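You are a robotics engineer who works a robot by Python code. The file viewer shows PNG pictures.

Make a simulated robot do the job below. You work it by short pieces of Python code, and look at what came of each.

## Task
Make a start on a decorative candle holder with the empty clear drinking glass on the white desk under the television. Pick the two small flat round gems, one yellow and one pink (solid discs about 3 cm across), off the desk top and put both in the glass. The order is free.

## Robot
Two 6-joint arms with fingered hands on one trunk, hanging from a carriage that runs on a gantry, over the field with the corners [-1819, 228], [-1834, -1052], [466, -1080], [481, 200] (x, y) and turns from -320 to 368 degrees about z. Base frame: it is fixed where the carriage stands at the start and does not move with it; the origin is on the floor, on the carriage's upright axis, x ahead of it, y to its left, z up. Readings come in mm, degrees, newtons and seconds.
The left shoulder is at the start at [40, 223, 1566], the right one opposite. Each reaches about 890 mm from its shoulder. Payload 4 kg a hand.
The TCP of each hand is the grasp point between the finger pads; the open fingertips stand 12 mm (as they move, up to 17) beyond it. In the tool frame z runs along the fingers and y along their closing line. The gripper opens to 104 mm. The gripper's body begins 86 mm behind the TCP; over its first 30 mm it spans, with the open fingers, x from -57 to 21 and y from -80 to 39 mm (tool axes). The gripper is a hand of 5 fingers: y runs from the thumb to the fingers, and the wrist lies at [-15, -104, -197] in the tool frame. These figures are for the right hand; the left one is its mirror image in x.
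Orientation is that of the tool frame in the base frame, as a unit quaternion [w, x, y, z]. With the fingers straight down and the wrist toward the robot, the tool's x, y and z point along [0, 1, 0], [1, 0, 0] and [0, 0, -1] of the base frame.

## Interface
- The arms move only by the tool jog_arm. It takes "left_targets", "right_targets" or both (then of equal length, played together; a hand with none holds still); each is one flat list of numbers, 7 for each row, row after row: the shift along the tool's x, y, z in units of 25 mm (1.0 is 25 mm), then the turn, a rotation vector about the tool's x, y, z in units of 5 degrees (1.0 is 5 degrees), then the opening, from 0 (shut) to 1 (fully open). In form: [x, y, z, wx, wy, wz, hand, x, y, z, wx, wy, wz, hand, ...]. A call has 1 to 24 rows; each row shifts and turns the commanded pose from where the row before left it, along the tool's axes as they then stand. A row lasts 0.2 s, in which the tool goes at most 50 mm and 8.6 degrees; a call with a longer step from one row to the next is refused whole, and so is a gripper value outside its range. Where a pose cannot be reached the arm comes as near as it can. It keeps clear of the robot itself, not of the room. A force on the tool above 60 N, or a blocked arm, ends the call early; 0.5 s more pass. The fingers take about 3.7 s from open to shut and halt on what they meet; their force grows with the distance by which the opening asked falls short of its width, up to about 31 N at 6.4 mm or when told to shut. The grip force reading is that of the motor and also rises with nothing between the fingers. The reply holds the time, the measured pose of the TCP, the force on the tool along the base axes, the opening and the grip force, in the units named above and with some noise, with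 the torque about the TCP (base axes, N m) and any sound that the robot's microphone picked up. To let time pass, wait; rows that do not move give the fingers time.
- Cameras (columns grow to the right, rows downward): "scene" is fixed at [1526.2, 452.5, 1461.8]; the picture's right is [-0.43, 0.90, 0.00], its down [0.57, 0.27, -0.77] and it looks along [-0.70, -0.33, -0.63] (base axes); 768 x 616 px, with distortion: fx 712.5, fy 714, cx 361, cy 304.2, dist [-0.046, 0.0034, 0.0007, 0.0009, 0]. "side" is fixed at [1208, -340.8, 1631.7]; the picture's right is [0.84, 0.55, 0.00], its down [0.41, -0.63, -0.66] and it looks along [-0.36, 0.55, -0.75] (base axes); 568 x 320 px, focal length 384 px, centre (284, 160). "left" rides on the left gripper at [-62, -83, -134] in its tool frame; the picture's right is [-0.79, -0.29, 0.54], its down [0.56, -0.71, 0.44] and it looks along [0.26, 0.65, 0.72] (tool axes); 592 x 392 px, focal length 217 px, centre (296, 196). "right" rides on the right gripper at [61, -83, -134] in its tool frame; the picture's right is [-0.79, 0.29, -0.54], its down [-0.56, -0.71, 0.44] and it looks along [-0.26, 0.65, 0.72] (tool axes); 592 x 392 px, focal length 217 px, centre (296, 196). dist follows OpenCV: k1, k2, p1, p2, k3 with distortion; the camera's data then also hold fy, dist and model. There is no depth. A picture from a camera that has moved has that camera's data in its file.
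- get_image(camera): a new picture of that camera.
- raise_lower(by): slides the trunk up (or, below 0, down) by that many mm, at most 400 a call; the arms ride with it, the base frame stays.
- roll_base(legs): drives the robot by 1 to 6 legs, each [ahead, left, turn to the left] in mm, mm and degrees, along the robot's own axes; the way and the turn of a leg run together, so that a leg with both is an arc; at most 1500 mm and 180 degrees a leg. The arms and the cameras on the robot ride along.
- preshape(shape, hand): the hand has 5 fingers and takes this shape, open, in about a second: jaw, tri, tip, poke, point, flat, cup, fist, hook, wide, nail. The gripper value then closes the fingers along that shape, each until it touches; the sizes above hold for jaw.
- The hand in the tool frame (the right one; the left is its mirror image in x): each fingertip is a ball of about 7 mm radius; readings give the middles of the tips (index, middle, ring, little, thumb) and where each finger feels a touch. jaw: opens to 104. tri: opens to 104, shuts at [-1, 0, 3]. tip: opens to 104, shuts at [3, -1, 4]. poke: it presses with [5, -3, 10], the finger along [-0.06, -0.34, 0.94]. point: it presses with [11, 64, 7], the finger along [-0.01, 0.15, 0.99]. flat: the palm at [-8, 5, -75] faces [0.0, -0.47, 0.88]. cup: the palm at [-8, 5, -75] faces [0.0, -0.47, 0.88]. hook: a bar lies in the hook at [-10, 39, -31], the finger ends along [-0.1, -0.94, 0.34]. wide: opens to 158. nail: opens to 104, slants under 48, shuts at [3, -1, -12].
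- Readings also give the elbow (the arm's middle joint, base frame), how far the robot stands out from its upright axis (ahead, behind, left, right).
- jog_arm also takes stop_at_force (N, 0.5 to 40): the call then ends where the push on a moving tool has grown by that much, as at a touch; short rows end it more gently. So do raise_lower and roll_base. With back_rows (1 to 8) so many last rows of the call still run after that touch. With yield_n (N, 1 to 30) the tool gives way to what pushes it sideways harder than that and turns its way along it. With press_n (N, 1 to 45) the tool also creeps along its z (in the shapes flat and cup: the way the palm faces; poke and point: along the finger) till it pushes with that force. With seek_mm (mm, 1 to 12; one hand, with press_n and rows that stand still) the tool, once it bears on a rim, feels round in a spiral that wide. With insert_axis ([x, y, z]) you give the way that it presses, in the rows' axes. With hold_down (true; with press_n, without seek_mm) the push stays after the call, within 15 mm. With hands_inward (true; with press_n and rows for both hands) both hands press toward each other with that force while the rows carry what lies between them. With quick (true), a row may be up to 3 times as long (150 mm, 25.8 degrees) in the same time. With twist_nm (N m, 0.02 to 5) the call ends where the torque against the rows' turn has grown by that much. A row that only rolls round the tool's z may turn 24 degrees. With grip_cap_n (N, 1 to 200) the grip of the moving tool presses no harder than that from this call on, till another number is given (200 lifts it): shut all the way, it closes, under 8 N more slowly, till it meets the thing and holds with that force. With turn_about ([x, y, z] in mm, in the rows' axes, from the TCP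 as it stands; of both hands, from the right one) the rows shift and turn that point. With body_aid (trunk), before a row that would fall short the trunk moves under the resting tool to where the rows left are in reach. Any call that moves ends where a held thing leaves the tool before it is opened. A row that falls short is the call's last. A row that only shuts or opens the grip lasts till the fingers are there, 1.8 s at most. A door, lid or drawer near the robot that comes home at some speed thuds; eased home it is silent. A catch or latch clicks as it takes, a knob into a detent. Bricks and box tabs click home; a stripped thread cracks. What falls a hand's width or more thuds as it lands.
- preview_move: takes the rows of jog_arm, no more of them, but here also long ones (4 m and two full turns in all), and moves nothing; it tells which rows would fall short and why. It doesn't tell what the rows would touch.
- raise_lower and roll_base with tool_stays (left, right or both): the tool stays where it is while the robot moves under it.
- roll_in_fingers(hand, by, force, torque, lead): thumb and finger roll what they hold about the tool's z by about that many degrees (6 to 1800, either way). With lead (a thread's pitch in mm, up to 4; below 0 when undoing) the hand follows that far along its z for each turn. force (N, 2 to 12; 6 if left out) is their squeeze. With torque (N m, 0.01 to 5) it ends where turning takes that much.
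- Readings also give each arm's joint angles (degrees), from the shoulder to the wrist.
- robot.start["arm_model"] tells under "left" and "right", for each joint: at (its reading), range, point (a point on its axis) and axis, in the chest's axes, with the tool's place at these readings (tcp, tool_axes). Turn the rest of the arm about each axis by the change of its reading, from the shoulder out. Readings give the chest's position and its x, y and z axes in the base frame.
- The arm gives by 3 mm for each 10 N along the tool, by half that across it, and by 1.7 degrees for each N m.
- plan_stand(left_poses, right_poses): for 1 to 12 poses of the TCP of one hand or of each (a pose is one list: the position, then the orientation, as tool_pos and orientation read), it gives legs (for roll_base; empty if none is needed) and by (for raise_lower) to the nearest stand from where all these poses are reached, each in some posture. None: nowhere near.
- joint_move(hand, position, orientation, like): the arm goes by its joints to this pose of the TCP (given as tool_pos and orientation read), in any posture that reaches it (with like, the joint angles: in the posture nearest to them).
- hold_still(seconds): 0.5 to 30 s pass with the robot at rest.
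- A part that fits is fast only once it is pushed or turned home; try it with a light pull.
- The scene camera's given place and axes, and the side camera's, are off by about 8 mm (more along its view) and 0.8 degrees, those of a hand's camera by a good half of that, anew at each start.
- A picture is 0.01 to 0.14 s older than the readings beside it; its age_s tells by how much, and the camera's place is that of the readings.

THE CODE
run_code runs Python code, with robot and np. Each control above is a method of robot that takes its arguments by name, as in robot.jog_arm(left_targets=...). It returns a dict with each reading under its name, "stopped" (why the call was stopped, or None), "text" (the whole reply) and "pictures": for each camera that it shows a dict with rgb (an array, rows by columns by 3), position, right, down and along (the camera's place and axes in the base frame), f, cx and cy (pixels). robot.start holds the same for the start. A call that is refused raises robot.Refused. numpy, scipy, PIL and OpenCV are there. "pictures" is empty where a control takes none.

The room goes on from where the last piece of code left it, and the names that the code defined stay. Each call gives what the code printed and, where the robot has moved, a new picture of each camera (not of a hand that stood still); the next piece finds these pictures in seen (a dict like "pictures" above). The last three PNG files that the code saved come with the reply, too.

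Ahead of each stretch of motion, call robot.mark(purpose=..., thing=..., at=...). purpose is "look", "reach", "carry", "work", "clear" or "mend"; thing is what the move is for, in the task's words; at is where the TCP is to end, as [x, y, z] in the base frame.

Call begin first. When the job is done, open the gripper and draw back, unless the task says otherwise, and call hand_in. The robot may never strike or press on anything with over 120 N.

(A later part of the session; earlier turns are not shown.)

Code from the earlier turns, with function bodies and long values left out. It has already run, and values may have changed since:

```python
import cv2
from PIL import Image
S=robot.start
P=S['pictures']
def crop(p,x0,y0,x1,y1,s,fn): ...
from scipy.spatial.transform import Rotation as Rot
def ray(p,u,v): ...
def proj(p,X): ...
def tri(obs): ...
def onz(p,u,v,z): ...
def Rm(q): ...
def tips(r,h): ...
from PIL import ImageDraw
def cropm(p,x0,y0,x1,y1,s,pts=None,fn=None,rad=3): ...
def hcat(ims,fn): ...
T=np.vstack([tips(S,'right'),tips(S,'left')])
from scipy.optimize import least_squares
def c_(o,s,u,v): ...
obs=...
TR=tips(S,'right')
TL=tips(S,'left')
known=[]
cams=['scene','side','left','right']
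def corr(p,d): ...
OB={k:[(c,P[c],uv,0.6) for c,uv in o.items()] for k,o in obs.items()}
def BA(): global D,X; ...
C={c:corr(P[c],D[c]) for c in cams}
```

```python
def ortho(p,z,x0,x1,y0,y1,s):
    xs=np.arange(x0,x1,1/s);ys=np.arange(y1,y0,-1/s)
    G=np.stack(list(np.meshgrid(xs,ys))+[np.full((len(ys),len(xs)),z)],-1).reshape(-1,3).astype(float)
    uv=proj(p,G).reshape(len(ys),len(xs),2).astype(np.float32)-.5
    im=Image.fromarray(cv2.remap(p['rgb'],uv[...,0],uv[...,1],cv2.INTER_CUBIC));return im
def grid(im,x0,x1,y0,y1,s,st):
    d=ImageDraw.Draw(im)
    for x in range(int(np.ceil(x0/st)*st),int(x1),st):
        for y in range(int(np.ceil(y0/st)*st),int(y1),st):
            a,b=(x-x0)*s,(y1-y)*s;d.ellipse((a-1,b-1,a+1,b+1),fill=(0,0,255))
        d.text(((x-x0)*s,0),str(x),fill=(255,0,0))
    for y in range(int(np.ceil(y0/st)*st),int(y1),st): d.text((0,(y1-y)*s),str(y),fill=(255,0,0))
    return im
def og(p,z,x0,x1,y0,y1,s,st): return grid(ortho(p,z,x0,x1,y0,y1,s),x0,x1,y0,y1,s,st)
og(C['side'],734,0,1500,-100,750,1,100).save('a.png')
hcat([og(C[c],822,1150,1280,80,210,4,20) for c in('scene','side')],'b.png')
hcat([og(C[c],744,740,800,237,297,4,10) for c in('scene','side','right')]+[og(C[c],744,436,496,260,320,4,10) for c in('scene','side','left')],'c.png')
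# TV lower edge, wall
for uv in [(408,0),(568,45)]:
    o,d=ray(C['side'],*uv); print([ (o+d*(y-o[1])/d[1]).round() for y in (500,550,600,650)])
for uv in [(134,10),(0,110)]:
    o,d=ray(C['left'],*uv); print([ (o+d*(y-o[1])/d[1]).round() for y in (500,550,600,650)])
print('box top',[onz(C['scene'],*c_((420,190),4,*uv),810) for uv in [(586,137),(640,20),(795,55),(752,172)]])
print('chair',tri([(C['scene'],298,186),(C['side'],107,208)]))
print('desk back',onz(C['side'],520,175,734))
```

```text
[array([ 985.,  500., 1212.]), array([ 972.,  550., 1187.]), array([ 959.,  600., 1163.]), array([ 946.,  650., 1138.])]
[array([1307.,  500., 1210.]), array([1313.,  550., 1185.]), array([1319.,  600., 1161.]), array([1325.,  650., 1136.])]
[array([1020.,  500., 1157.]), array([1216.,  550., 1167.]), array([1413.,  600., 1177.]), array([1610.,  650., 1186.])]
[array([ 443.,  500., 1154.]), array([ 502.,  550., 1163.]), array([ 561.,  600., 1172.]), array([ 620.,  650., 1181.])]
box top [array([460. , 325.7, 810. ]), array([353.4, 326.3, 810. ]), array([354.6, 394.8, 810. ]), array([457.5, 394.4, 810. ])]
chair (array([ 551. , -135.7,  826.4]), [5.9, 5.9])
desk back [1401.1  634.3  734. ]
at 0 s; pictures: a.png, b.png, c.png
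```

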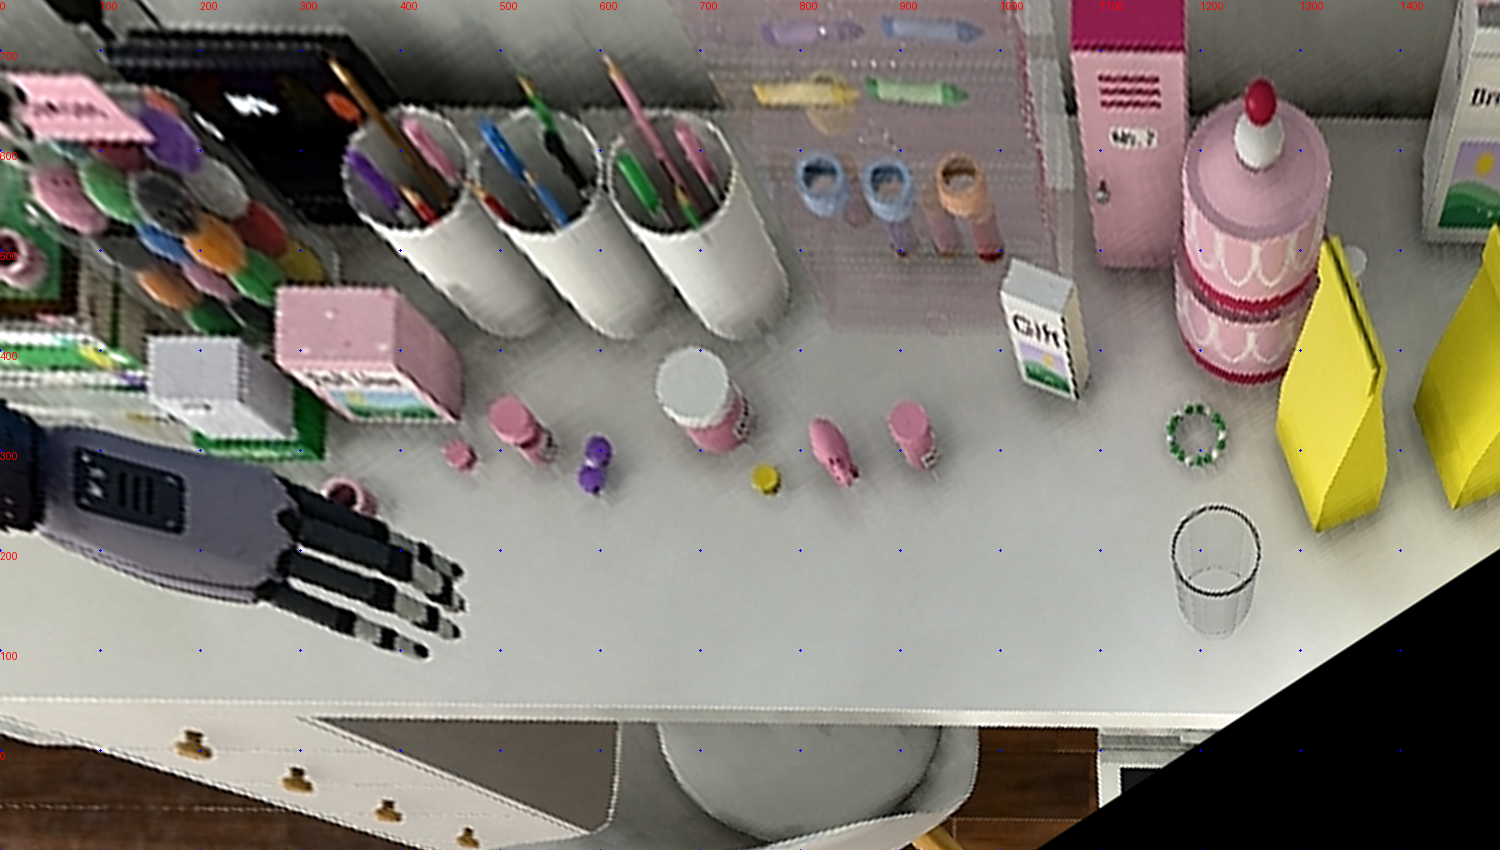

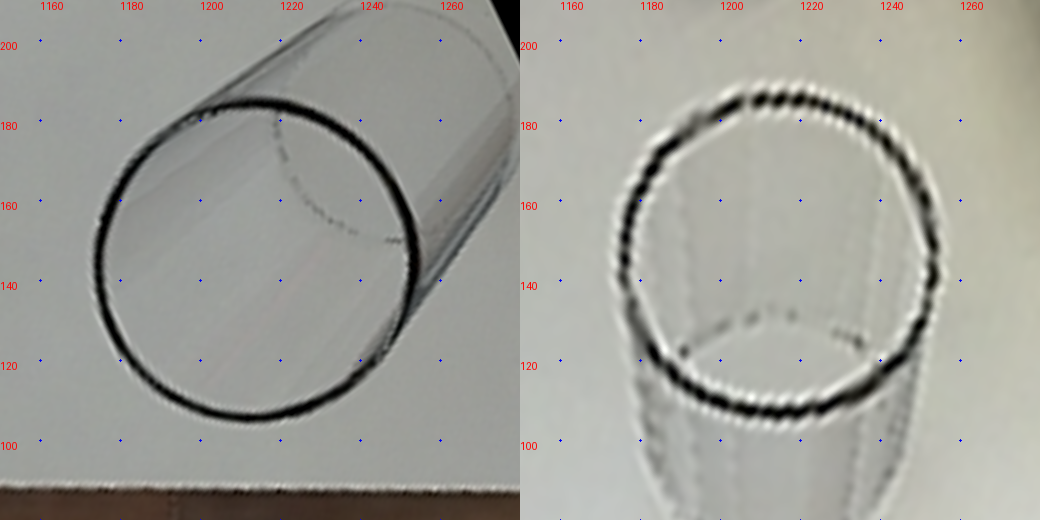

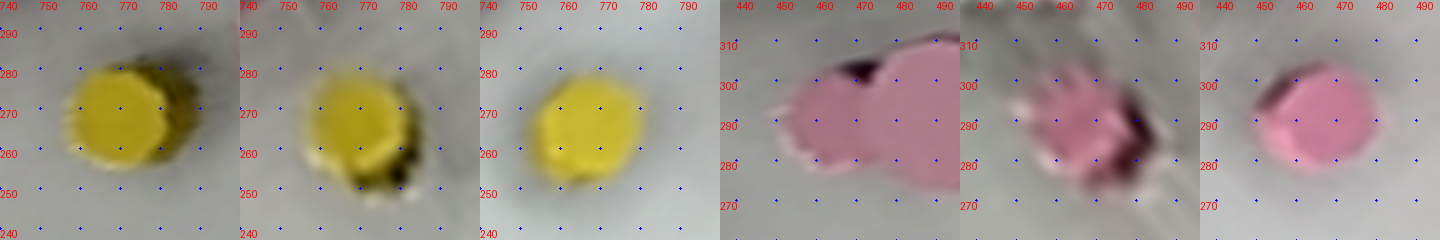

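```python
AM=S['arm_model']
def fk(h,q):
    m=AM[h];R=np.eye(3);t=np.zeros(3);pts=[]
    for i in range(7):
        p=np.array(m['point'][i]);a=np.array(m['axis'][i]);pts.append(R@p+t)
        if np.linalg.norm(a)<.5: continue
        Ri=Rot.from_rotvec(a/np.linalg.norm(a)*np.radians(q[i]-m['at'][i])).as_matrix()
        t=t+R@(p-Ri@p);R=R@Ri
    return R@np.array(m['tcp'])+t,R@np.array(m['tool_axes']).T,np.array(pts)
def Rz(a): return Rot.from_euler('z',a,degrees=True).as_matrix()
R0=np.array([[0,1,0],[1,0,0],[0,0,-1.]])
def Ry_(yaw): return Rz(yaw)@R0
def quat(R): q=Rot.from_matrix(R).as_quat();return [float(q[3]),*map(float,q[:3])]
idx=[0,1,3,4,5,6]
def ik(h,st,p,R,q0=None):
    Rc=Rz(st[2]);pc=Rc.T@(np.array(p)-[st[0],st[1],1566.5+st[3]]);Rt=Rc.T@R
    q=np.array(AM[h]['at'] if q0 is None else q0,float)
    def f(x):
        q[idx]=x;a,b,_=fk(h,q);return np.concatenate([a-pc,200*Rot.from_matrix(b@Rt.T).as_rotvec()])
    s=least_squares(f,q[idx].copy(),max_nfev=40);q[idx]=s.x
    el=Rc@fk(h,q)[2][3]+[st[0],st[1],1566.5+st[3]]
    return q.round(0),round(np.linalg.norm(s.fun),1),el.round()
for st in [(100,0,40,-100),(100,0,45,-150),(150,-20,50,-120),(150,-50,55,-150),(50,50,30,-120)]:
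    print('A',st,'left',(Rz(st[2])@[278,353,0]+[st[0],st[1],0]).round(),'right',(Rz(st[2])@[622,10,0]+[st[0],st[1],0]).round())
    for z in (745,880): print('   ',ik('right',st,[465,291,z],Ry_(15)))
for st in [(450,0,40,-100),(450,0,45,-150),(460,-20,50,-120),(460,-50,55,-150),(460,50,30,-120)]:
    print('B',st,'left',(Rz(st[2])@[278,353,0]+[st[0],st[1],0]).round())
    for p,y in (([769,267,745],15),([769,267,880],15),([1214,146,880],-10),([1214,146,810],-10),([1214,146,810],-30),([465,291,745],15)): print('   ',p,y,ik('right',st,p,Ry_(y)))
print(robot.plan_stand(right_poses=[[465,291,745]+quat(Ry_(15)),[769,267,745]+quat(Ry_(15)),[1214,146,810]+quat(Ry_(0))])['text'])
crop(P['side'],0,0,340,160,4,'a.png');crop(P['scene'],540,0,768,400,3,'b.png')
```

```text
A (100, 0, 40, -100) left [ 86. 449.   0.] right [570. 407.   0.]
    (array([  20.,  -20.,    0.,   34.,  113.,   37., -104.]), np.float64(0.0), array([ 306.,   33., 1172.]))
    (array([  -0.,  -27.,    0.,   84.,  132.,   52., -144.]), np.float64(0.0), array([ 196.,   -9., 1159.]))
A (100, 0, 45, -150) left [ 47. 446.   0.] right [533. 447.   0.]
    (array([   6.,  -18.,    0.,   65.,  130.,   46., -125.]), np.float64(0.0), array([ 253.,   -9., 1095.]))
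    (array([  -3.,  -27.,    0.,   97.,  135.,   60., -149.]), np.float64(0.0), array([ 185.,  -12., 1108.]))
A (150, -20, 50, -120) left [ 58. 420.   0.] right [542. 463.   0.]
    (array([   7.,  -20.,    0.,   57.,  120.,   45., -111.]), np.float64(0.0), array([ 301.,   -4., 1129.]))
    (array([  -6.,  -29.,    0.,   94.,  128.,   57., -139.]), np.float64(0.0), array([ 218.,  -27., 1144.]))
A (150, -50, 55, -150) left [ 20. 380.   0.] right [499. 465.   0.]
    (array([   7.,  -19.,    0.,   64.,  125.,   52., -114.]), np.float64(0.0), array([ 302.,  -24., 1098.]))
    (array([  -3.,  -28.,    0.,   97.,  128.,   64., -138.]), np.float64(0.0), array([ 232.,  -39., 1112.]))
A (50, 50, 30, -120) left [114. 495.   0.] right [584. 370.   0.]
    (array([  15.,  -19.,    0.,   45.,  126.,   34., -127.]), np.float64(0.0), array([ 240.,   31., 1141.]))
    (array([   0.,  -26.,    0.,   86.,  141.,   51., -158.]), np.float64(0.0), array([ 148.,   25., 1138.]))
B (450, 0, 40, -100) left [436. 449.   0.]
    [769, 267, 745] 15 (array([   6.,  -22.,    0.,   51.,  115.,   38., -112.]), np.float64(0.0), array([ 590.,   -4., 1153.]))
    [769, 267, 880] 15 (array([ -10.,  -32.,    0.,   91.,  129.,   48., -147.]), np.float64(0.0), array([ 490.,  -21., 1173.]))
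    [1214, 146, 880] -10 (array([  50.,   12.,    0.,   15.,  153.,   37., -120.]), np.float64(22.1), array([ 883.,  -23., 1273.]))
    [1214, 146, 810] -10 (array([  44.,   12.,    0.,   15.,  149.,   29., -113.]), np.float64(60.4), array([ 866.,  -34., 1247.]))
    [1214, 146, 810] -30 (array([ 45.,  10.,   0.,  16., 145.,  40., -94.]), np.float64(73.1), array([ 864.,  -24., 1250.]))
    [465, 291, 745] 15 (array([  0., -43.,   0.,  21.,  66.,  50., -64.]), np.float64(28.4), array([ 498.,   55., 1215.]))
B (450, 0, 45, -150) left [397. 446.   0.]
    [769, 267, 745] 15 (array([  -3.,  -22.,    0.,   74.,  126.,   45., -127.]), np.float64(0.0), array([ 552.,  -30., 1096.]))
    [769, 267, 880] 15 (array([ -14.,  -34.,    0.,  104.,  131.,   54., -152.]), np.float64(0.0), array([ 474.,  -22., 1131.]))
    [1214, 146, 880] -10 (array([  40.,   18.,    0.,   38.,  165.,   54., -128.]), np.float64(0.0), array([ 878.,  -41., 1187.]))
    [1214, 146, 810] -10 (array([  47.,   17.,    0.,   14.,  156.,   35., -118.]), np.float64(19.8), array([ 891.,  -14., 1214.]))
    [1214, 146, 810] -30 (array([ 48.,  15.,   0.,  15., 149.,  46., -97.]), np.float64(34.5), array([ 887.,   -2., 1216.]))
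    [465, 291, 745] 15 (array([ -5., -47.,   0.,  32.,  65.,  56., -69.]), np.float64(0.0), array([ 465.,   54., 1179.]))
B (460, -20, 50, -120) left [368. 420.   0.]
    [769, 267, 745] 15 (array([   2.,  -20.,    0.,   64.,  122.,   45., -114.]), np.float64(0.0), array([ 593.,  -28., 1123.]))
    [769, 267, 880] 15 (array([ -11.,  -29.,    0.,   98.,  129.,   56., -142.]), np.float64(0.0), array([ 512.,  -45., 1145.]))
    [1214, 146, 880] -10 (array([  38.,   21.,    0.,   36.,  165.,   52., -123.]), np.float64(0.0), array([ 893.,  -42., 1211.]))
    [1214, 146, 810] -10 (array([  44.,   19.,    0.,   14.,  155.,   33., -113.]), np.float64(25.5), array([ 900.,  -16., 1231.]))
    [1214, 146, 810] -30 (array([ 45.,  17.,   0.,  15., 151.,  45., -93.]), np.float64(40.0), array([ 897.,   -5., 1234.]))
    [465, 291, 745] 15 (array([  6., -43.,   0.,  21.,  75.,  56., -63.]), np.float64(20.7), array([ 512.,   60., 1199.]))
B (460, -50, 55, -150) left [330. 380.   0.]
    [769, 267, 745] 15 (array([   2.,  -19.,    0.,   70.,  126.,   51., -117.]), np.float64(0.0), array([ 595.,  -48., 1093.]))
    [769, 267, 880] 15 (array([  -7.,  -29.,    0.,  102.,  129.,   63., -140.]), np.float64(0.0), array([ 525.,  -58., 1113.]))
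    [1214, 146, 880] -10 (array([  33.,   25.,    0.,   47.,  170.,   60., -122.]), np.float64(0.0), array([ 898.,  -69., 1173.]))
    [1214, 146, 810] -10 (array([  45.,   22.,    0.,   14.,  159.,   38., -113.]), np.float64(8.4), array([ 913.,  -15., 1214.]))
    [1214, 146, 810] -30 (array([ 47.,  20.,   0.,  15., 153.,  50., -94.]), np.float64(24.5), array([ 909.,   -4., 1216.]))
    [465, 291, 745] 15 (array([ 11., -44.,   0.,  22.,  81.,  61., -65.]), np.float64(12.5), array([ 515.,   55., 1179.]))
B (460, 50, 30, -120) left [524. 495.   0.]
    [769, 267, 745] 15 (array([  -5.,  -26.,    0.,   65.,  120.,   33., -131.]), np.float64(0.0), array([ 534.,    9., 1135.]))
    [769, 267, 880] 15 (array([ -21.,  -39.,    0.,   98.,  134.,   40., -165.]), np.float64(0.0), array([ 441.,   31., 1186.]))
    [1214, 146, 880] -10 (array([  52.,    6.,    0.,   15.,  152.,   37., -126.]), np.float64(15.5), array([ 874.,  -12., 1260.]))
    [1214, 146, 810] -10 (array([  46.,    6.,    0.,   15.,  148.,   29., -120.]), np.float64(52.0), array([ 857.,  -21., 1233.]))
    [1214, 146, 810] -30 (array([ 47.,   4.,   0.,  17., 142.,  40., -99.]), np.float64(64.4), array([ 855.,  -10., 1235.]))
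    [465, 291, 745] 15 (array([ -8., -45.,   0.,  19.,  49.,  53., -60.]), np.float64(4.2), array([ 480.,   84., 1201.]))
legs: None
by: None
at 0 s; pictures: scene, side, a.png, b.png
```

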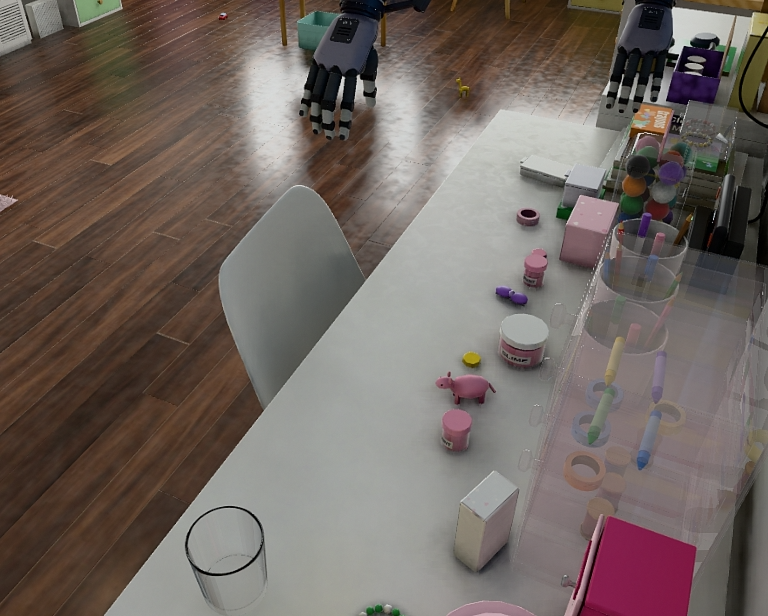

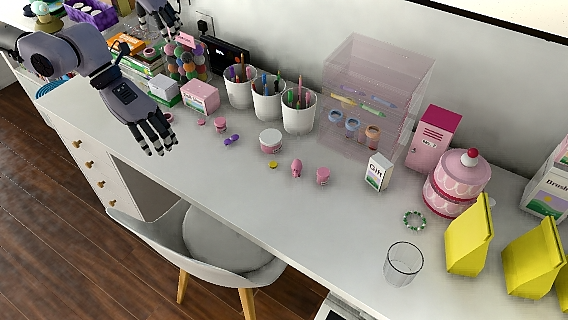

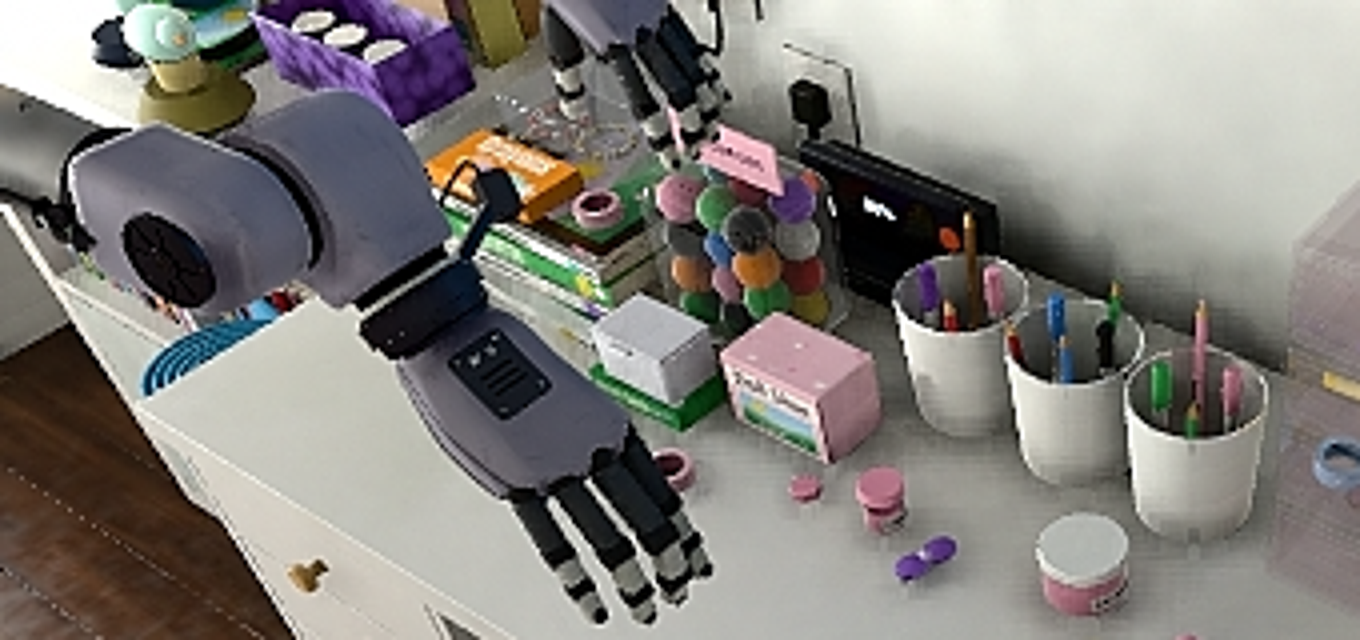

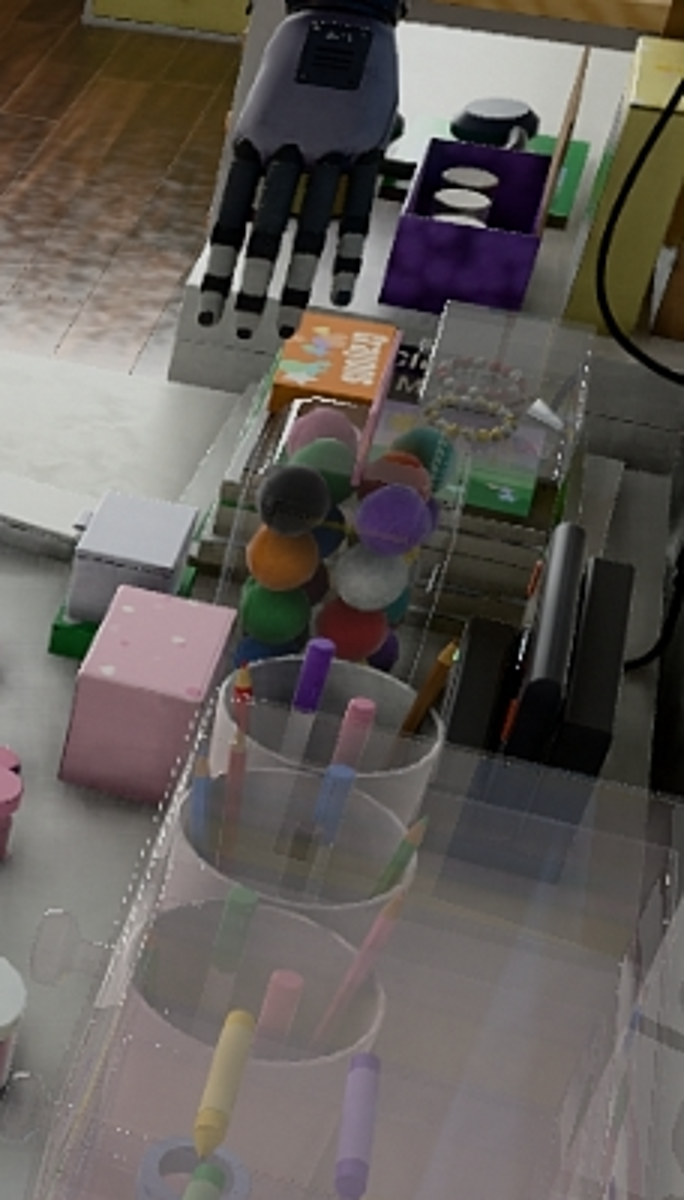

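```python
sc=lambda u,v:(C['scene'],*c_((540,0),3,u,v)); sd=lambda u,v:(C['side'],*c_((0,0),4,u,v))
print('pencil',tri([sc(457,643),sd(970,210)]),tri([sc(402,890),sd(1204,300)]),tri([sc(424,820),sd(1117,281)]))
print('pompom black',tri([sc(293,497),sd(747,230)]),'tag',tri([sd(777,152),(C['left'],252,305)]))
print('clear box',tri([sc(447,302),sd(497,97)]))
lo=np.array(AM['right']['range'])[:,0];hi=np.array(AM['right']['range'])[:,1]
def margin(st,poses):
    m=99
    for p,y in poses:
        q,e,_=ik('right',st,p,Ry_(y),[20,-10,0,60,130,50,-120])
        if e>1: return -99
        m=min(m,(q[1]+23)*2,q[3]-22,164-q[4],q[6]+172)
    return m
res=[]
for dz in(-150,-200,-250):
  for hd in (45,55,65,75):
    best=(-99,)
    for y in (-200,-150,-100,-50,0):
      for x in (420,460):
        st=(x,y,hd,dz);m=margin(st,[([1214,146,805],-10),([769,267,745],15),([769,267,850],15),([1214,146,870],-10)])
        if m>best[0]:best=(m,st,(Rz(hd)@[278,353,0]+[x,y,0]).round())
    print(best)
```

```text
pencil (array([487.3, 508.8, 893.7]), [0.4, 0.4]) (array([715.8, 505.5, 898.3]), [0.4, 0.4]) (array([631.7, 510.5, 880. ]), [0.6, 0.6])
pompom black (array([326.3, 408.6, 873.6]), [0.7, 0.7]) tag (array([295.2, 483.4, 892.9]), [4.1, 4.1])
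clear box (array([-48. , 462.7, 855.4]), [2.6, 2.6])
(-99,)
(np.float64(-12.0), (460, 0, 55, -150), array([330., 430.,   0.]))
(np.float64(-17.0), (460, -50, 65, -150), array([258., 351.,   0.]))
(np.float64(-24.0), (460, -100, 75, -150), array([191., 260.,   0.]))
(np.float64(-30.0), (460, 0, 45, -200), array([407., 446.,   0.]))
(np.float64(-15.0), (420, 0, 55, -200), array([290., 430.,   0.]))
(np.float64(-14.0), (460, -100, 65, -200), array([258., 301.,   0.]))
(np.float64(-21.0), (460, -150, 75, -200), array([191., 210.,   0.]))
(np.float64(-48.0), (460, 0, 45, -250), array([407., 446.,   0.]))
(np.float64(-11.0), (420, -50, 55, -250), array([290., 380.,   0.]))
(np.float64(-10.0), (460, -150, 65, -250), array([258., 251.,   0.]))
(np.float64(-16.0), (460, -200, 75, -250), array([191., 160.,   0.]))
at 0 s; pictures: none, as the robot has not moved
```

```python
robot.mark(purpose='reach',thing='pink gem',at=[465,291,740])
r=robot.preshape(shape='nail',hand='right');print(r['text'])
def snap(c): return robot.get_image(camera=c)['pictures'][c]
def cs(c): return corr(snap(c),D[c])
T=tips(r,'right')
hcat([cropm(cs('scene'),280,20,400,160,6,T),cropm(cs('side'),90,60,200,170,7,T)],'a.png')
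```

```text
time_s: 0.9
left_tool_pos: [277.9, 353.5, 979.1]
left_orientation: [-0.001, 0.707, 0.707, 0.0]
left_ft_force: [-1.4, -0.3, -0.2]
left_ft_torque: [-0.02, -0.01, -0.02]
left_gripper_width: 103.6
left_grip_force: 0.0
left_shape: jaw
left_fingertips: [[-10.9, 57.5, 2.6], [9.9, 59.6, 3.9], [30.5, 59.4, 0.0], [54.7, 55.6, -18.3], [-0.2, -58.5, 2.1]]
left_joint angles: [-35.2, 18.4, 0.0, 110.1, 9.1, -37.4, 10.3]
left_elbow: [-125.2, 330.7, 1281.9]
right_tool_pos: [622.1, 9.8, 1010.5]
right_orientation: [-0.001, 0.708, 0.706, 0.0]
right_ft_force: [-0.2, 0.8, -0.5]
right_ft_torque: [0.03, 0.0, 0.0]
right_gripper_width: 99.0
right_grip_force: 0.1
right_shape: nail
right_fingertips: [[10.6, 56.6, 3.4], [-10.4, -4.1, -42.6], [-25.9, -7.5, -49.9], [-42.3, -11.2, -56.0], [0.2, -59.2, 2.8]]
right_joint angles: [31.6, -15.9, 0.0, 47.1, 156.7, 43.9, -164.3]
right_elbow: [238.7, -131.0, 1298.9]
trunk travel left (down, up): [-739.0, 61.0]
robot x, y, heading: [-0.9, -1.1, 0.3]
stands out: [688.0, 192.0, 416.0, 292.0]
chest position: [-0.5, -0.3, 1567.0]
chest axes: [[1.0, 0.0, 0.0], [0.0, 1.0, 0.0], [0.0, 0.0, 1.0]]
at 1 s; pictures: scene, right, side, a.png
```

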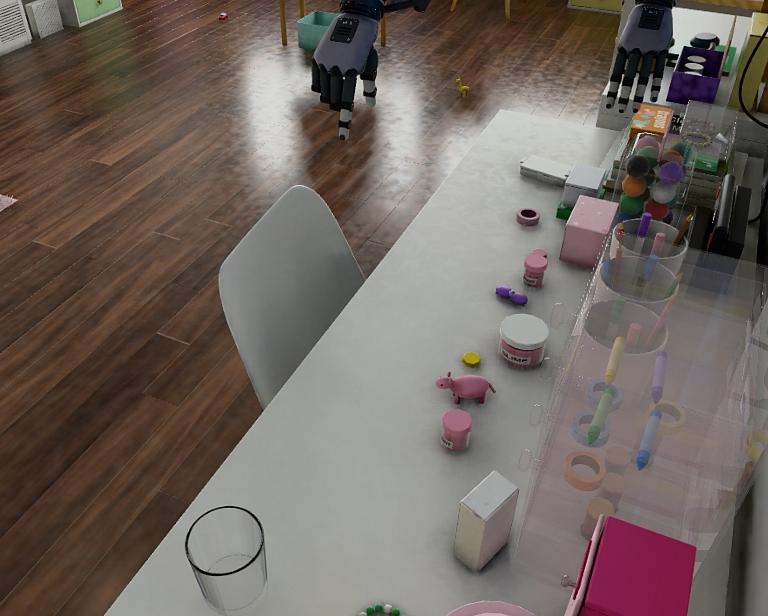

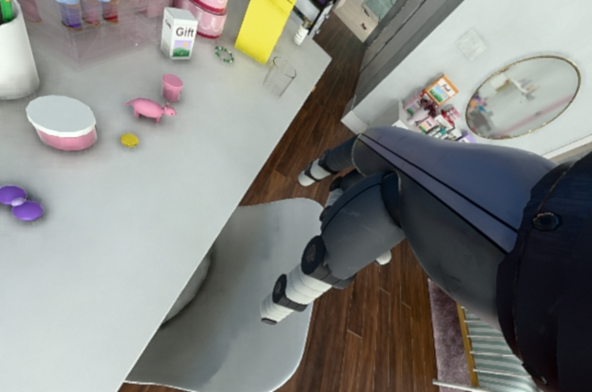

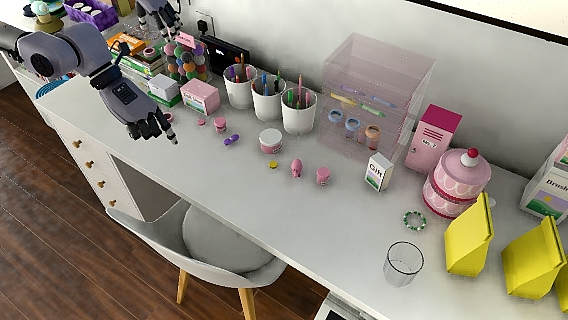

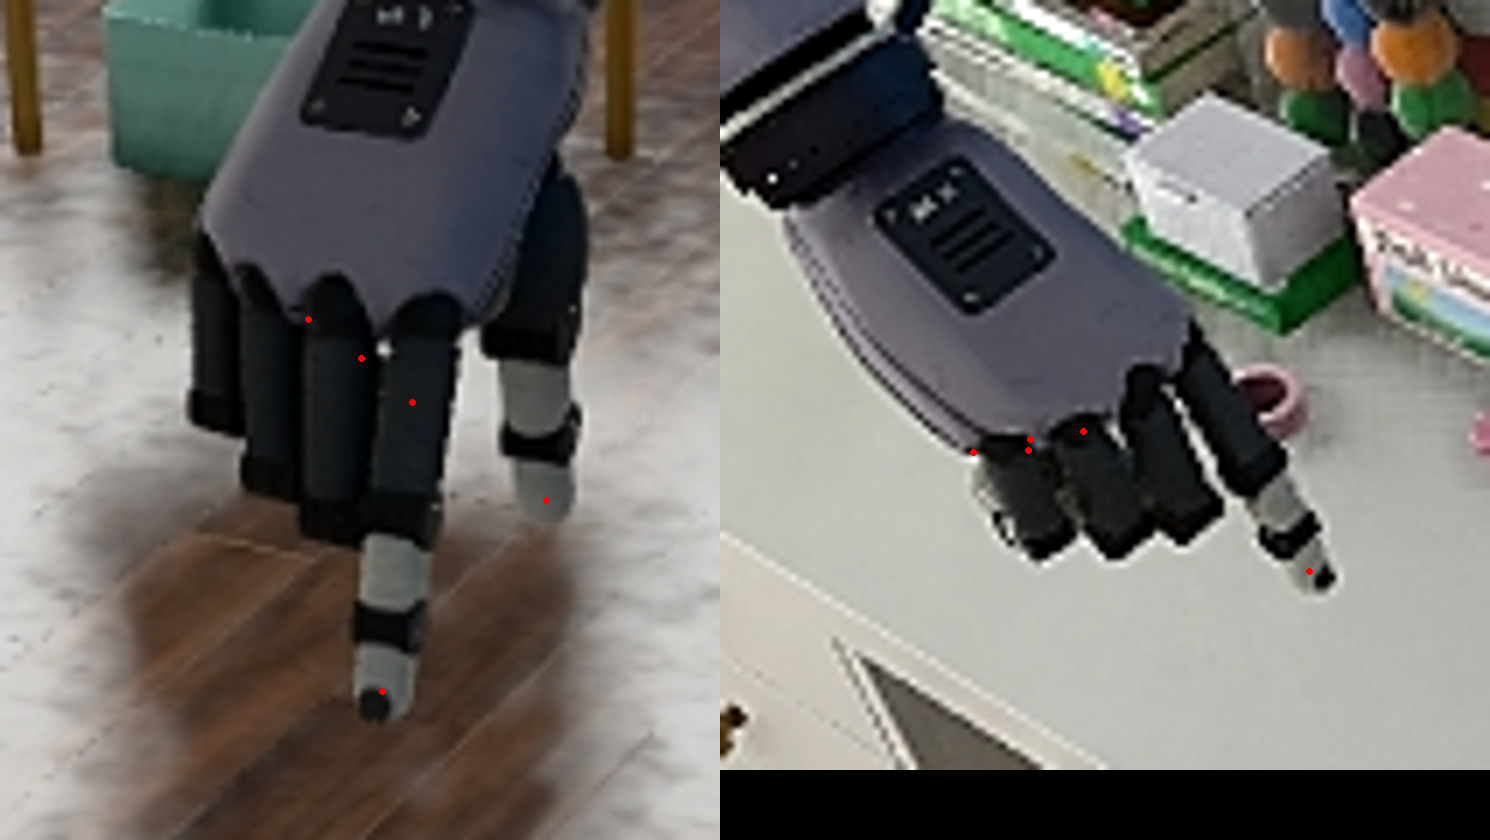

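```python
a,b=cs('scene'),cs('side');Rt=Rm(r['right_orientation']);pt=np.array(r['right_tool_pos'])
for n,u,v in [('idx',(403,515),(537,472)),('mid',(333,520),(470,522)),('ring',(272,478),(405,537)),('lit',(220,412),(330,540))]:
    x,e=tri([(a,*c_((280,20),6,*u)),(b,*c_((90,60),7,*v))]);print(n,(Rt.T@(x-pt)).round(),e)
import time;t0=time.time()
out=[]
for dz in(-150,-190,-230):
  for hd in (45,55,65,75):
    for y in (-150,-100,-50,0,50):
        st=(460,y,hd,dz)
        g=max((margin(st,[([1214,146,800],yw),([1214,146,850],yw)]),yw) for yw in (-15,-30,-45))
        if g[0]<0: continue
        ye=max((margin(st,[([769,267,740],yw),([769,267,810],yw)]),yw) for yw in (15,30,45))
        out.append((min(g[0],ye[0]),st,g,ye))
for o in sorted(out,key=lambda o:-o[0])[:12]:print(o)
print(time.time()-t0)
```

```text
idx [ 11.  46. -36.] [1.1, 1.1]
mid [-12.  37. -28.] [0.5, 0.5]
ring [-31.  32. -34.] [0.1, 0.1]
lit [-49.  23. -44.] [0.1, 0.1]
(np.float64(0.0), (460, 50, 45, -190), (np.float64(2.0), -30), (np.float64(0.0), 30))
(np.float64(0.0), (460, 0, 55, -230), (np.float64(0.0), -45), (np.float64(2.0), 30))
(np.float64(-2.0), (460, -50, 55, -230), (np.float64(1.0), -30), (np.float64(-2.0), 45))
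(np.float64(-8.0), (460, 50, 45, -230), (np.float64(6.0), -45), (np.float64(-8.0), 30))
(np.float64(-16.0), (460, 0, 45, -230), (np.float64(4.0), -30), (np.float64(-16.0), 30))
6.146663427352905
at 1 s; pictures: none, as the robot has not moved
```

```python
from scipy.optimize import minimize
def RT(yaw,tilt=0,roll=0): return Ry_(yaw)@Rot.from_rotvec([-np.radians(tilt),0,0]).as_matrix()@Rot.from_rotvec([0,np.radians(roll),0]).as_matrix()
def ikf(st,p,R,q0=[20,-10,0,60,130,50,-120],h='right'):
    Rc=Rz(st[2]);pc=Rc.T@(np.array(p)-[st[0],st[1],1566.5+st[3]]);Rt=Rc.T@R
    q=np.array(q0,float)
    def f(x):
        q[idx]=x;a,b,_=fk(h,q);return np.concatenate([a-pc,200*Rot.from_matrix(b@Rt.T).as_rotvec()])
    s=least_squares(f,q[idx].copy(),max_nfev=30);q[idx]=s.x
    return q,np.linalg.norm(s.fun)
def mg(st,p,R):
    q,e=ikf(st,p,R)
    return min((q[1]+23)*2,(q[3]-20)*.5,164-q[4],q[6]+172)-e,q
def posesB(v): return [([769,267,735],RT(v[3])),([772,262,795],RT(v[3])),([1214,146,808],RT(v[4],v[5])),([1210,146,860],RT(v[4],v[5]))]
def cost(v): return -min(mg((472,v[0]*10,v[1],v[2]*10),p,R)[0] for p,R in posesB(v))
for tmax,ymax in((0.01,20),(0.01,30),(12,25)):
    s=minimize(cost,[1,52,-19,ymax-1,-35,tmax*.9],method='Nelder-Mead',bounds=[(-15,8),(35,80),(-24,-12),(0,ymax),(-50,0),(0,tmax)],options=dict(maxfev=220,initial_simplex=np.array([1,52,-19,ymax-1,-35,tmax*.9])+np.vstack([np.zeros(6),np.diag([-3,5,2,-4,8,-tmax*.3])])))
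    v=s.x;print(v.round(1),-s.fun,'left',(Rz(v[1])@[278,353,0]+[472,v[0]*10,0]).round())
    for p,R in posesB(v):print('   ',mg((472,v[0]*10,v[1],v[2]*10),p,R)[1].round())
```

```text
[  1.1  53.4 -17.9  19.3 -41.7   0. ] 0.851019637252583 left [354. 444.   0.]
    [ -12.  -19.    0.   87.  133.   48. -131.]
    [ -16.  -23.    0.  102.  136.   53. -142.]
    [ 44.  22.   0.  22. 156.  64. -90.]
    [ 34.  24.   0.  50. 163.  81. -96.]
[  7.7  44.2 -18.8  28.6 -44.5   0. ] 4.413407937293054 left [425. 524.   0.]
    [ -20.  -17.    0.   94.  149.   39. -158.]
    [ -25.  -21.    0.  108.  153.   46. -167.]
    [ 43.  18.   0.  29. 155.  67. -94.]
    [  35.   20.    0.   52.  160.   81. -100.]
[  0.7  56.5 -16.6  25.  -29.3  11.9] 10.372344046641198 left [331. 433.   0.]
    [ -12.  -15.    0.   86.  137.   46. -133.]
    [ -16.  -18.    0.  100.  142.   52. -143.]
    [ 30.  21.   0.  41. 147.  64. -91.]
    [ 24.  24.   0.  60. 154.  76. -98.]
at 1 s; pictures: none, as the robot has not moved
```

```python
def arc(leg,f=1):
    th=np.radians(leg[2]*f);a,l=leg[0]*f,leg[1]*f
    if abs(th)<1e-6:return np.array([a,l,0.])
    s,c=np.sin(th)/th,(1-np.cos(th))/th
    return np.array([s*a-c*l,c*a+s*l,leg[2]*f])
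def legto(st0,st1):
    d=Rz(-st0[2])[:2,:2]@(np.array(st1[:2])-st0[:2]);t=st1[2]-st0[2];th=np.radians(t)+1e-9
    s,c=np.sin(th)/th,(1-np.cos(th))/th
    v=np.linalg.solve([[s,-c],[c,s]],d);return [float(v[0]),float(v[1]),float(t)]
for A in [(130,-10,56),(150,-40,56),(120,-40,56)]:
    leg=legto(np.zeros(3),A);print(A,np.round(leg))
    q=AM['right']['at']
    for f in np.linspace(0,1,6):
        s=arc(leg,f);q,e=ikf((*s,0),[622,10,1010.5],RT(0),q);print('  ',s.round(),q.round(),round(e),'left',(Rz(s[2])@[278,353,0]+[s[0],s[1],0]).round())
    for p,y in [([622,10,842],0),([545,150,835],8),([468,281,800],15),([465,291,780],15),([465,291,735],15)]:
        q,e=ikf((*A,-168),p,RT(y),q);print('    ',p,q.round(),round(e))
print(ik('left',(0,0,0,-168),[278,353.5,979],RT(0)))
```

```text
(130, -10, 56) [115. -73.  56.]
   [ 0. -0.  0.] [  31.  -16.    0.   47.  157.   44. -164.] 0 left [278. 353.   0.]
   [ 24. -12.  11.] [  19.   -9.    0.   69.  161.   53. -162.] 0 left [228. 388.   0.]
   [ 50. -20.  22.] [   9.    0.    0.   85.  165.   60. -154.] 0 left [173. 413.   0.]
   [ 77. -22.  34.] [  -1.   11.    0.   97.  169.   66. -141.] 0 left [114. 426.   0.]
   [104. -18.  45.] [ -13.   24.    0.  107.  173.   70. -124.] 0 left [ 53. 428.   0.]
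   [130. -10.  56.] [ -27.   36.    0.  115.  176.   73. -102.] 0 left [ -7. 418.   0.]
     [622, 10, 842] [ -27.   36.    0.  115.  176.   73. -102.] 0
     [545, 150, 835] [ -16.    4.    0.  112.  155.   72. -127.] 0
     [468, 281, 800] [  -6.  -17.    0.   94.  136.   60. -132.] 0
     [465, 291, 780] [  -4.  -17.    0.   87.  134.   58. -129.] 0
     [465, 291, 735] [  -0.  -15.    0.   76.  132.   53. -121.] 0
(150, -40, 56) [ 118. -110.   56.]
   [ 0. -0.  0.] [  31.  -16.    0.   47.  157.   44. -164.] 0 left [278. 353.   0.]
   [ 26. -20.  11.] [  20.  -10.    0.   69.  160.   53. -162.] 0 left [230. 381.   0.]
   [ 55. -34.  22.] [  10.   -2.    0.   84.  163.   60. -154.] 0 left [177. 399.   0.]
   [ 86. -42.  34.] [  -0.    7.    0.   97.  166.   66. -142.] 0 left [122. 406.   0.]
   [118. -44.  45.] [ -12.   18.    0.  107.  168.   72. -126.] 0 left [ 67. 402.   0.]
   [150. -40.  56.] [ -25.   28.    0.  116.  170.   76. -107.] 0 left [ 13. 388.   0.]
     [622, 10, 842] [ -25.   28.    0.  116.  170.   76. -107.] 0
     [545, 150, 835] [ -15.   -3.    0.  111.  149.   71. -130.] 0
     [468, 281, 800] [  -3.  -22.    0.   89.  131.   59. -130.] 0
     [465, 291, 780] [  -1.  -21.    0.   82.  129.   57. -126.] 0
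     [465, 291, 735] [   3.  -19.    0.   70.  127.   53. -117.] 0
(120, -40, 56) [ 91. -95.  56.]
   [ 0. -0.  0.] [  31.  -16.    0.   47.  157.   44. -164.] 0 left [278. 353.   0.]
   [ 20. -17.  11.] [  21.   -9.    0.   67.  161.   53. -161.] 0 left [224. 383.   0.]
   [ 43. -30.  22.] [  11.   -1.    0.   82.  164.   60. -154.] 0 left [165. 402.   0.]
   [ 68. -39.  34.] [   2.    9.    0.   94.  167.   66. -142.] 0 left [104. 409.   0.]
   [ 94. -42.  45.] [  -9.   20.    0.  104.  171.   71. -126.] 0 left [ 42. 405.   0.]
   [120. -40.  56.] [ -22.   32.    0.  112.  174.   74. -106.] 0 left [-17. 388.   0.]
     [622, 10, 842] [ -22.   32.    0.  112.  174.   74. -106.] 0
     [545, 150, 835] [ -12.    2.    0.  108.  154.   72. -129.] 0
     [468, 281, 800] [  -1.  -17.    0.   88.  135.   61. -130.] 0
     [465, 291, 780] [   2.  -17.    0.   81.  134.   58. -126.] 0
     [465, 291, 735] [   6.  -15.    0.   69.  131.   53. -118.] 0
(array([-54.,  55.,   0., 138.,  -1., -48.,  56.]), np.float64(0.0), array([ -99.,  506., 1258.]))
at 1 s; pictures: none, as the robot has not moved
```

```python
A1=np.array([0,-20,26.]);A=np.array([125,-15,56.]);B=np.array([470,5,56.]);DZ=-155
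pr=Rz(A1[2])@[622,10,1010.5]+[A1[0],A1[1],0];pl=Rz(A1[2])@[278,353.5,979]+[A1[0],A1[1],0];print(pr,pl)
leg=legto(A1,A);print(legto(np.zeros(3),A1),leg)
q=AM['right']['at'];ql=AM['left']['at']
for f in np.linspace(0,1,5):
    s=arc(leg,f);s=np.array([*(Rz(A1[2])[:2,:2]@s[:2]+A1[:2]),s[2]+A1[2]])
    q,e=ikf((*s,0),pr,RT(26),q);ql,el=ikf((*s,0),pl,RT(26),ql,'left');print(s.round(),q.round(),ql.round(),round(e+el))
print(ik('left',(*A,DZ),pl,RT(26),ql))
for p,y in [([pr[0],pr[1],1010+DZ],26),([466,285,800],20),([465,291,780],20),([465,291,735],20)]:
    q,e=ikf((*A,DZ),p,RT(y),q);print('  A ',p,q.round(),round(e))
for p,R in posesB([0,0,0,25,-28,12]):
    q,e=ikf((*B,DZ),p,R);print('  B ',p,q.round(),round(e))
```

```text
[ 554.66618533  261.65479377 1010.5       ] [ 94.90054448 419.59087417 979.        ]
[-4.537856065185259, -19.655614022486134, 26.0] [98.74309095014505, -79.1347058480498, 30.0]
[  0. -20.  26.] [  31.  -16.    0.   47.  157.   44. -164.] [-35.  18.   0. 110.   9. -37.  10.] 0
[ 31. -25.  34.] [  21.  -13.    0.   65.  158.   51. -163.] [-31.  17.   0. 110.  16. -41.  -2.] 0
[ 63. -26.  41.] [  13.   -9.    0.   78.  159.   56. -160.] [-27.  16.   0. 110.  22. -45. -14.] 0
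[ 94. -22.  48.] [   6.   -5.    0.   89.  160.   61. -154.] [-24.  13.   0. 109.  26. -50. -24.] 0
[125. -15.  56.] [  -2.   -0.    0.   99.  160.   65. -147.] [-20.  11.   0. 108.  29. -55. -33.] 0
(array([-21.,  21.,   0., 135.,  30., -75., -14.]), np.float64(0.0), array([-188.,  136., 1101.]))
  A  [np.float64(554.6661853301911), np.float64(261.6547937657979), 855] [  -2.   -0.    0.   99.  160.   65. -147.] 0
  A  [466, 285, 800] [  -5.  -16.    0.   90.  139.   56. -135.] 0
  A  [465, 291, 780] [  -3.  -15.    0.   84.  138.   54. -132.] 0
  A  [465, 291, 735] [   1.  -13.    0.   72.  135.   48. -124.] 0
  B  [769, 267, 735] [ -10.  -15.    0.   83.  136.   44. -132.] 0
  B  [772, 262, 795] [ -15.  -17.    0.   98.  141.   51. -142.] 0
  B  [1214, 146, 808] [ 34.  20.   0.  33. 144.  59. -89.] 0
  B  [1210, 146, 860] [ 25.  23.   0.  57. 152.  72. -98.] 0
at 1 s; pictures: none, as the robot has not moved
```

```python
def show(r,left=False):
    ks=['stopped','time_s','right_tool_pos','right_orientation','right_ft_force','right_gripper_width','right_grip_force','right_fingertips','right_joint angles','robot x, y, heading','chest position']
    if left: ks+=['left_tool_pos','left_joint angles','left_elbow','left_ft_force']
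    for k in ks: print(k,r.get(k))
    for k in r:
        if k not in S: print('*',k,r[k])
robot.mark(purpose='reach',thing='pink gem',at=[555,262,1010])
r=robot.roll_base(legs=[legto(np.zeros(3),A1)]);show(r,True)
```

```text
stopped None
time_s 2.7
right_tool_pos [554.2, 263.6, 1010.8]
right_orientation [-0.001, 0.529, 0.849, 0.0]
right_ft_force [0.6, -0.5, -0.3]
right_gripper_width 103.8
right_grip_force 0.1
right_fingertips [[11.2, 57.9, 3.3], [-10.3, -3.6, -46.9], [-26.5, -6.2, -55.3], [-42.4, -9.7, -61.5], [0.4, -60.7, 1.2]]
right_joint angles [31.6, -15.9, 0.0, 47.1, 156.7, 43.9, -164.3]
robot x, y, heading [0.3, -22.3, 26.3]
chest position [1.2, -19.4, 1567.0]
left_tool_pos [94.0, 420.0, 977.3]
left_joint angles [-35.2, 18.4, 0.0, 110.1, 9.1, -37.4, 10.3]
left_elbow [-257.6, 221.8, 1282.2]
left_ft_force [0.4, 1.1, 0.7]
at 3 s; pictures: scene, right, left, side
```

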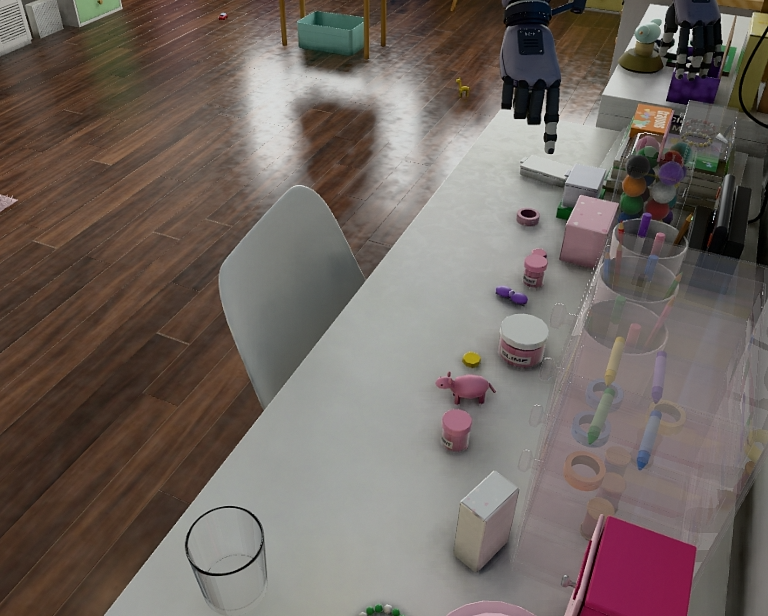

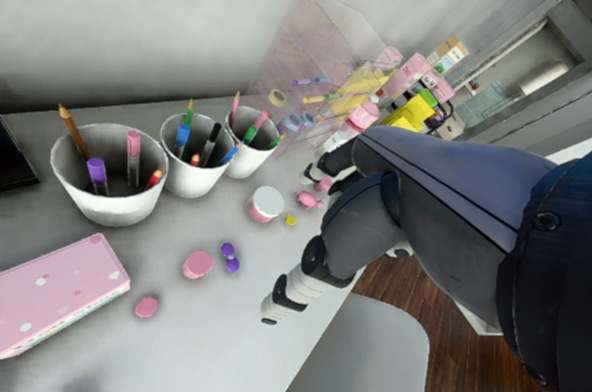

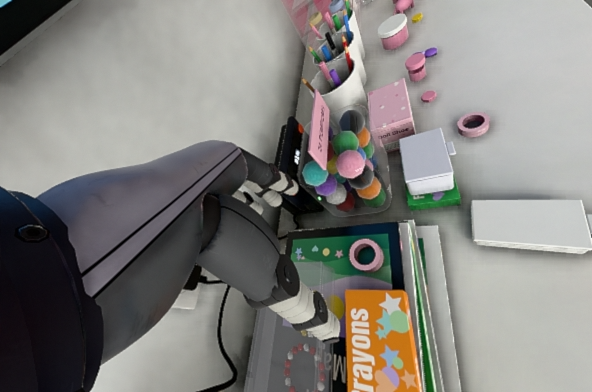

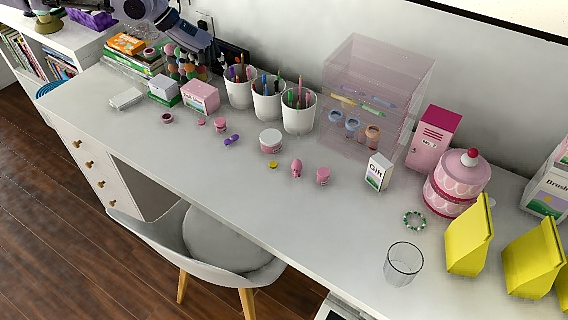

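```python
V1=dict(seen)
r=robot.roll_base(legs=[legto(np.array([0.5,-20.5,26.2]),A)],tool_stays='both');show(r,True)
if r['stopped'] is None:
    robot.mark(purpose='reach',thing='pink gem',at=[554,263,855])
    r=robot.raise_lower(by=DZ-(r['chest position'][2]-1566.5),tool_stays='left');show(r,True)
```

```text
stopped None
time_s 4.0
right_tool_pos [554.3, 262.8, 1009.6]
right_orientation [0.0, 0.528, 0.849, 0.001]
right_ft_force [0.9, 1.0, 0.1]
right_gripper_width 103.8
right_grip_force 0.1
right_fingertips [[11.2, 57.9, 3.3], [-10.3, -3.6, -46.9], [-26.5, -6.2, -55.3], [-42.4, -9.7, -61.5], [0.4, -60.7, 1.2]]
right_joint angles [27.6, -14.8, 0.0, 54.0, 157.6, 46.4, -164.7]
robot x, y, heading [9.7, -19.9, 28.8]
chest position [10.8, -21.9, 1565.4]
left_tool_pos [93.6, 419.7, 978.1]
left_joint angles [-33.8, 18.0, 0.0, 110.1, 11.6, -38.6, 6.1]
left_elbow [-251.5, 209.2, 1276.6]
left_ft_force [0.2, 0.1, 0.6]
* cut short leg 1
stopped None
time_s 6.8
right_tool_pos [554.9, 264.5, 857.3]
right_orientation [0.0, 0.528, 0.849, 0.001]
right_ft_force [-0.9, -0.4, -0.3]
right_gripper_width 103.8
right_grip_force 0.1
right_fingertips [[11.2, 57.9, 3.3], [-10.3, -3.6, -46.9], [-26.5, -6.2, -55.3], [-42.4, -9.7, -61.5], [0.4, -60.7, 1.2]]
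right_joint angles [27.6, -14.9, 0.0, 54.3, 157.7, 46.6, -164.8]
robot x, y, heading [9.8, -19.9, 28.8]
chest position [10.2, -22.4, 1411.8]
left_tool_pos [94.0, 419.9, 979.1]
left_joint angles [-46.2, 43.6, 0.0, 137.2, 7.3, -51.4, 37.0]
left_elbow [-312.7, 325.0, 1218.1]
left_ft_force [0.0, 0.3, 0.4]
at 7 s; pictures: scene, right, side
```

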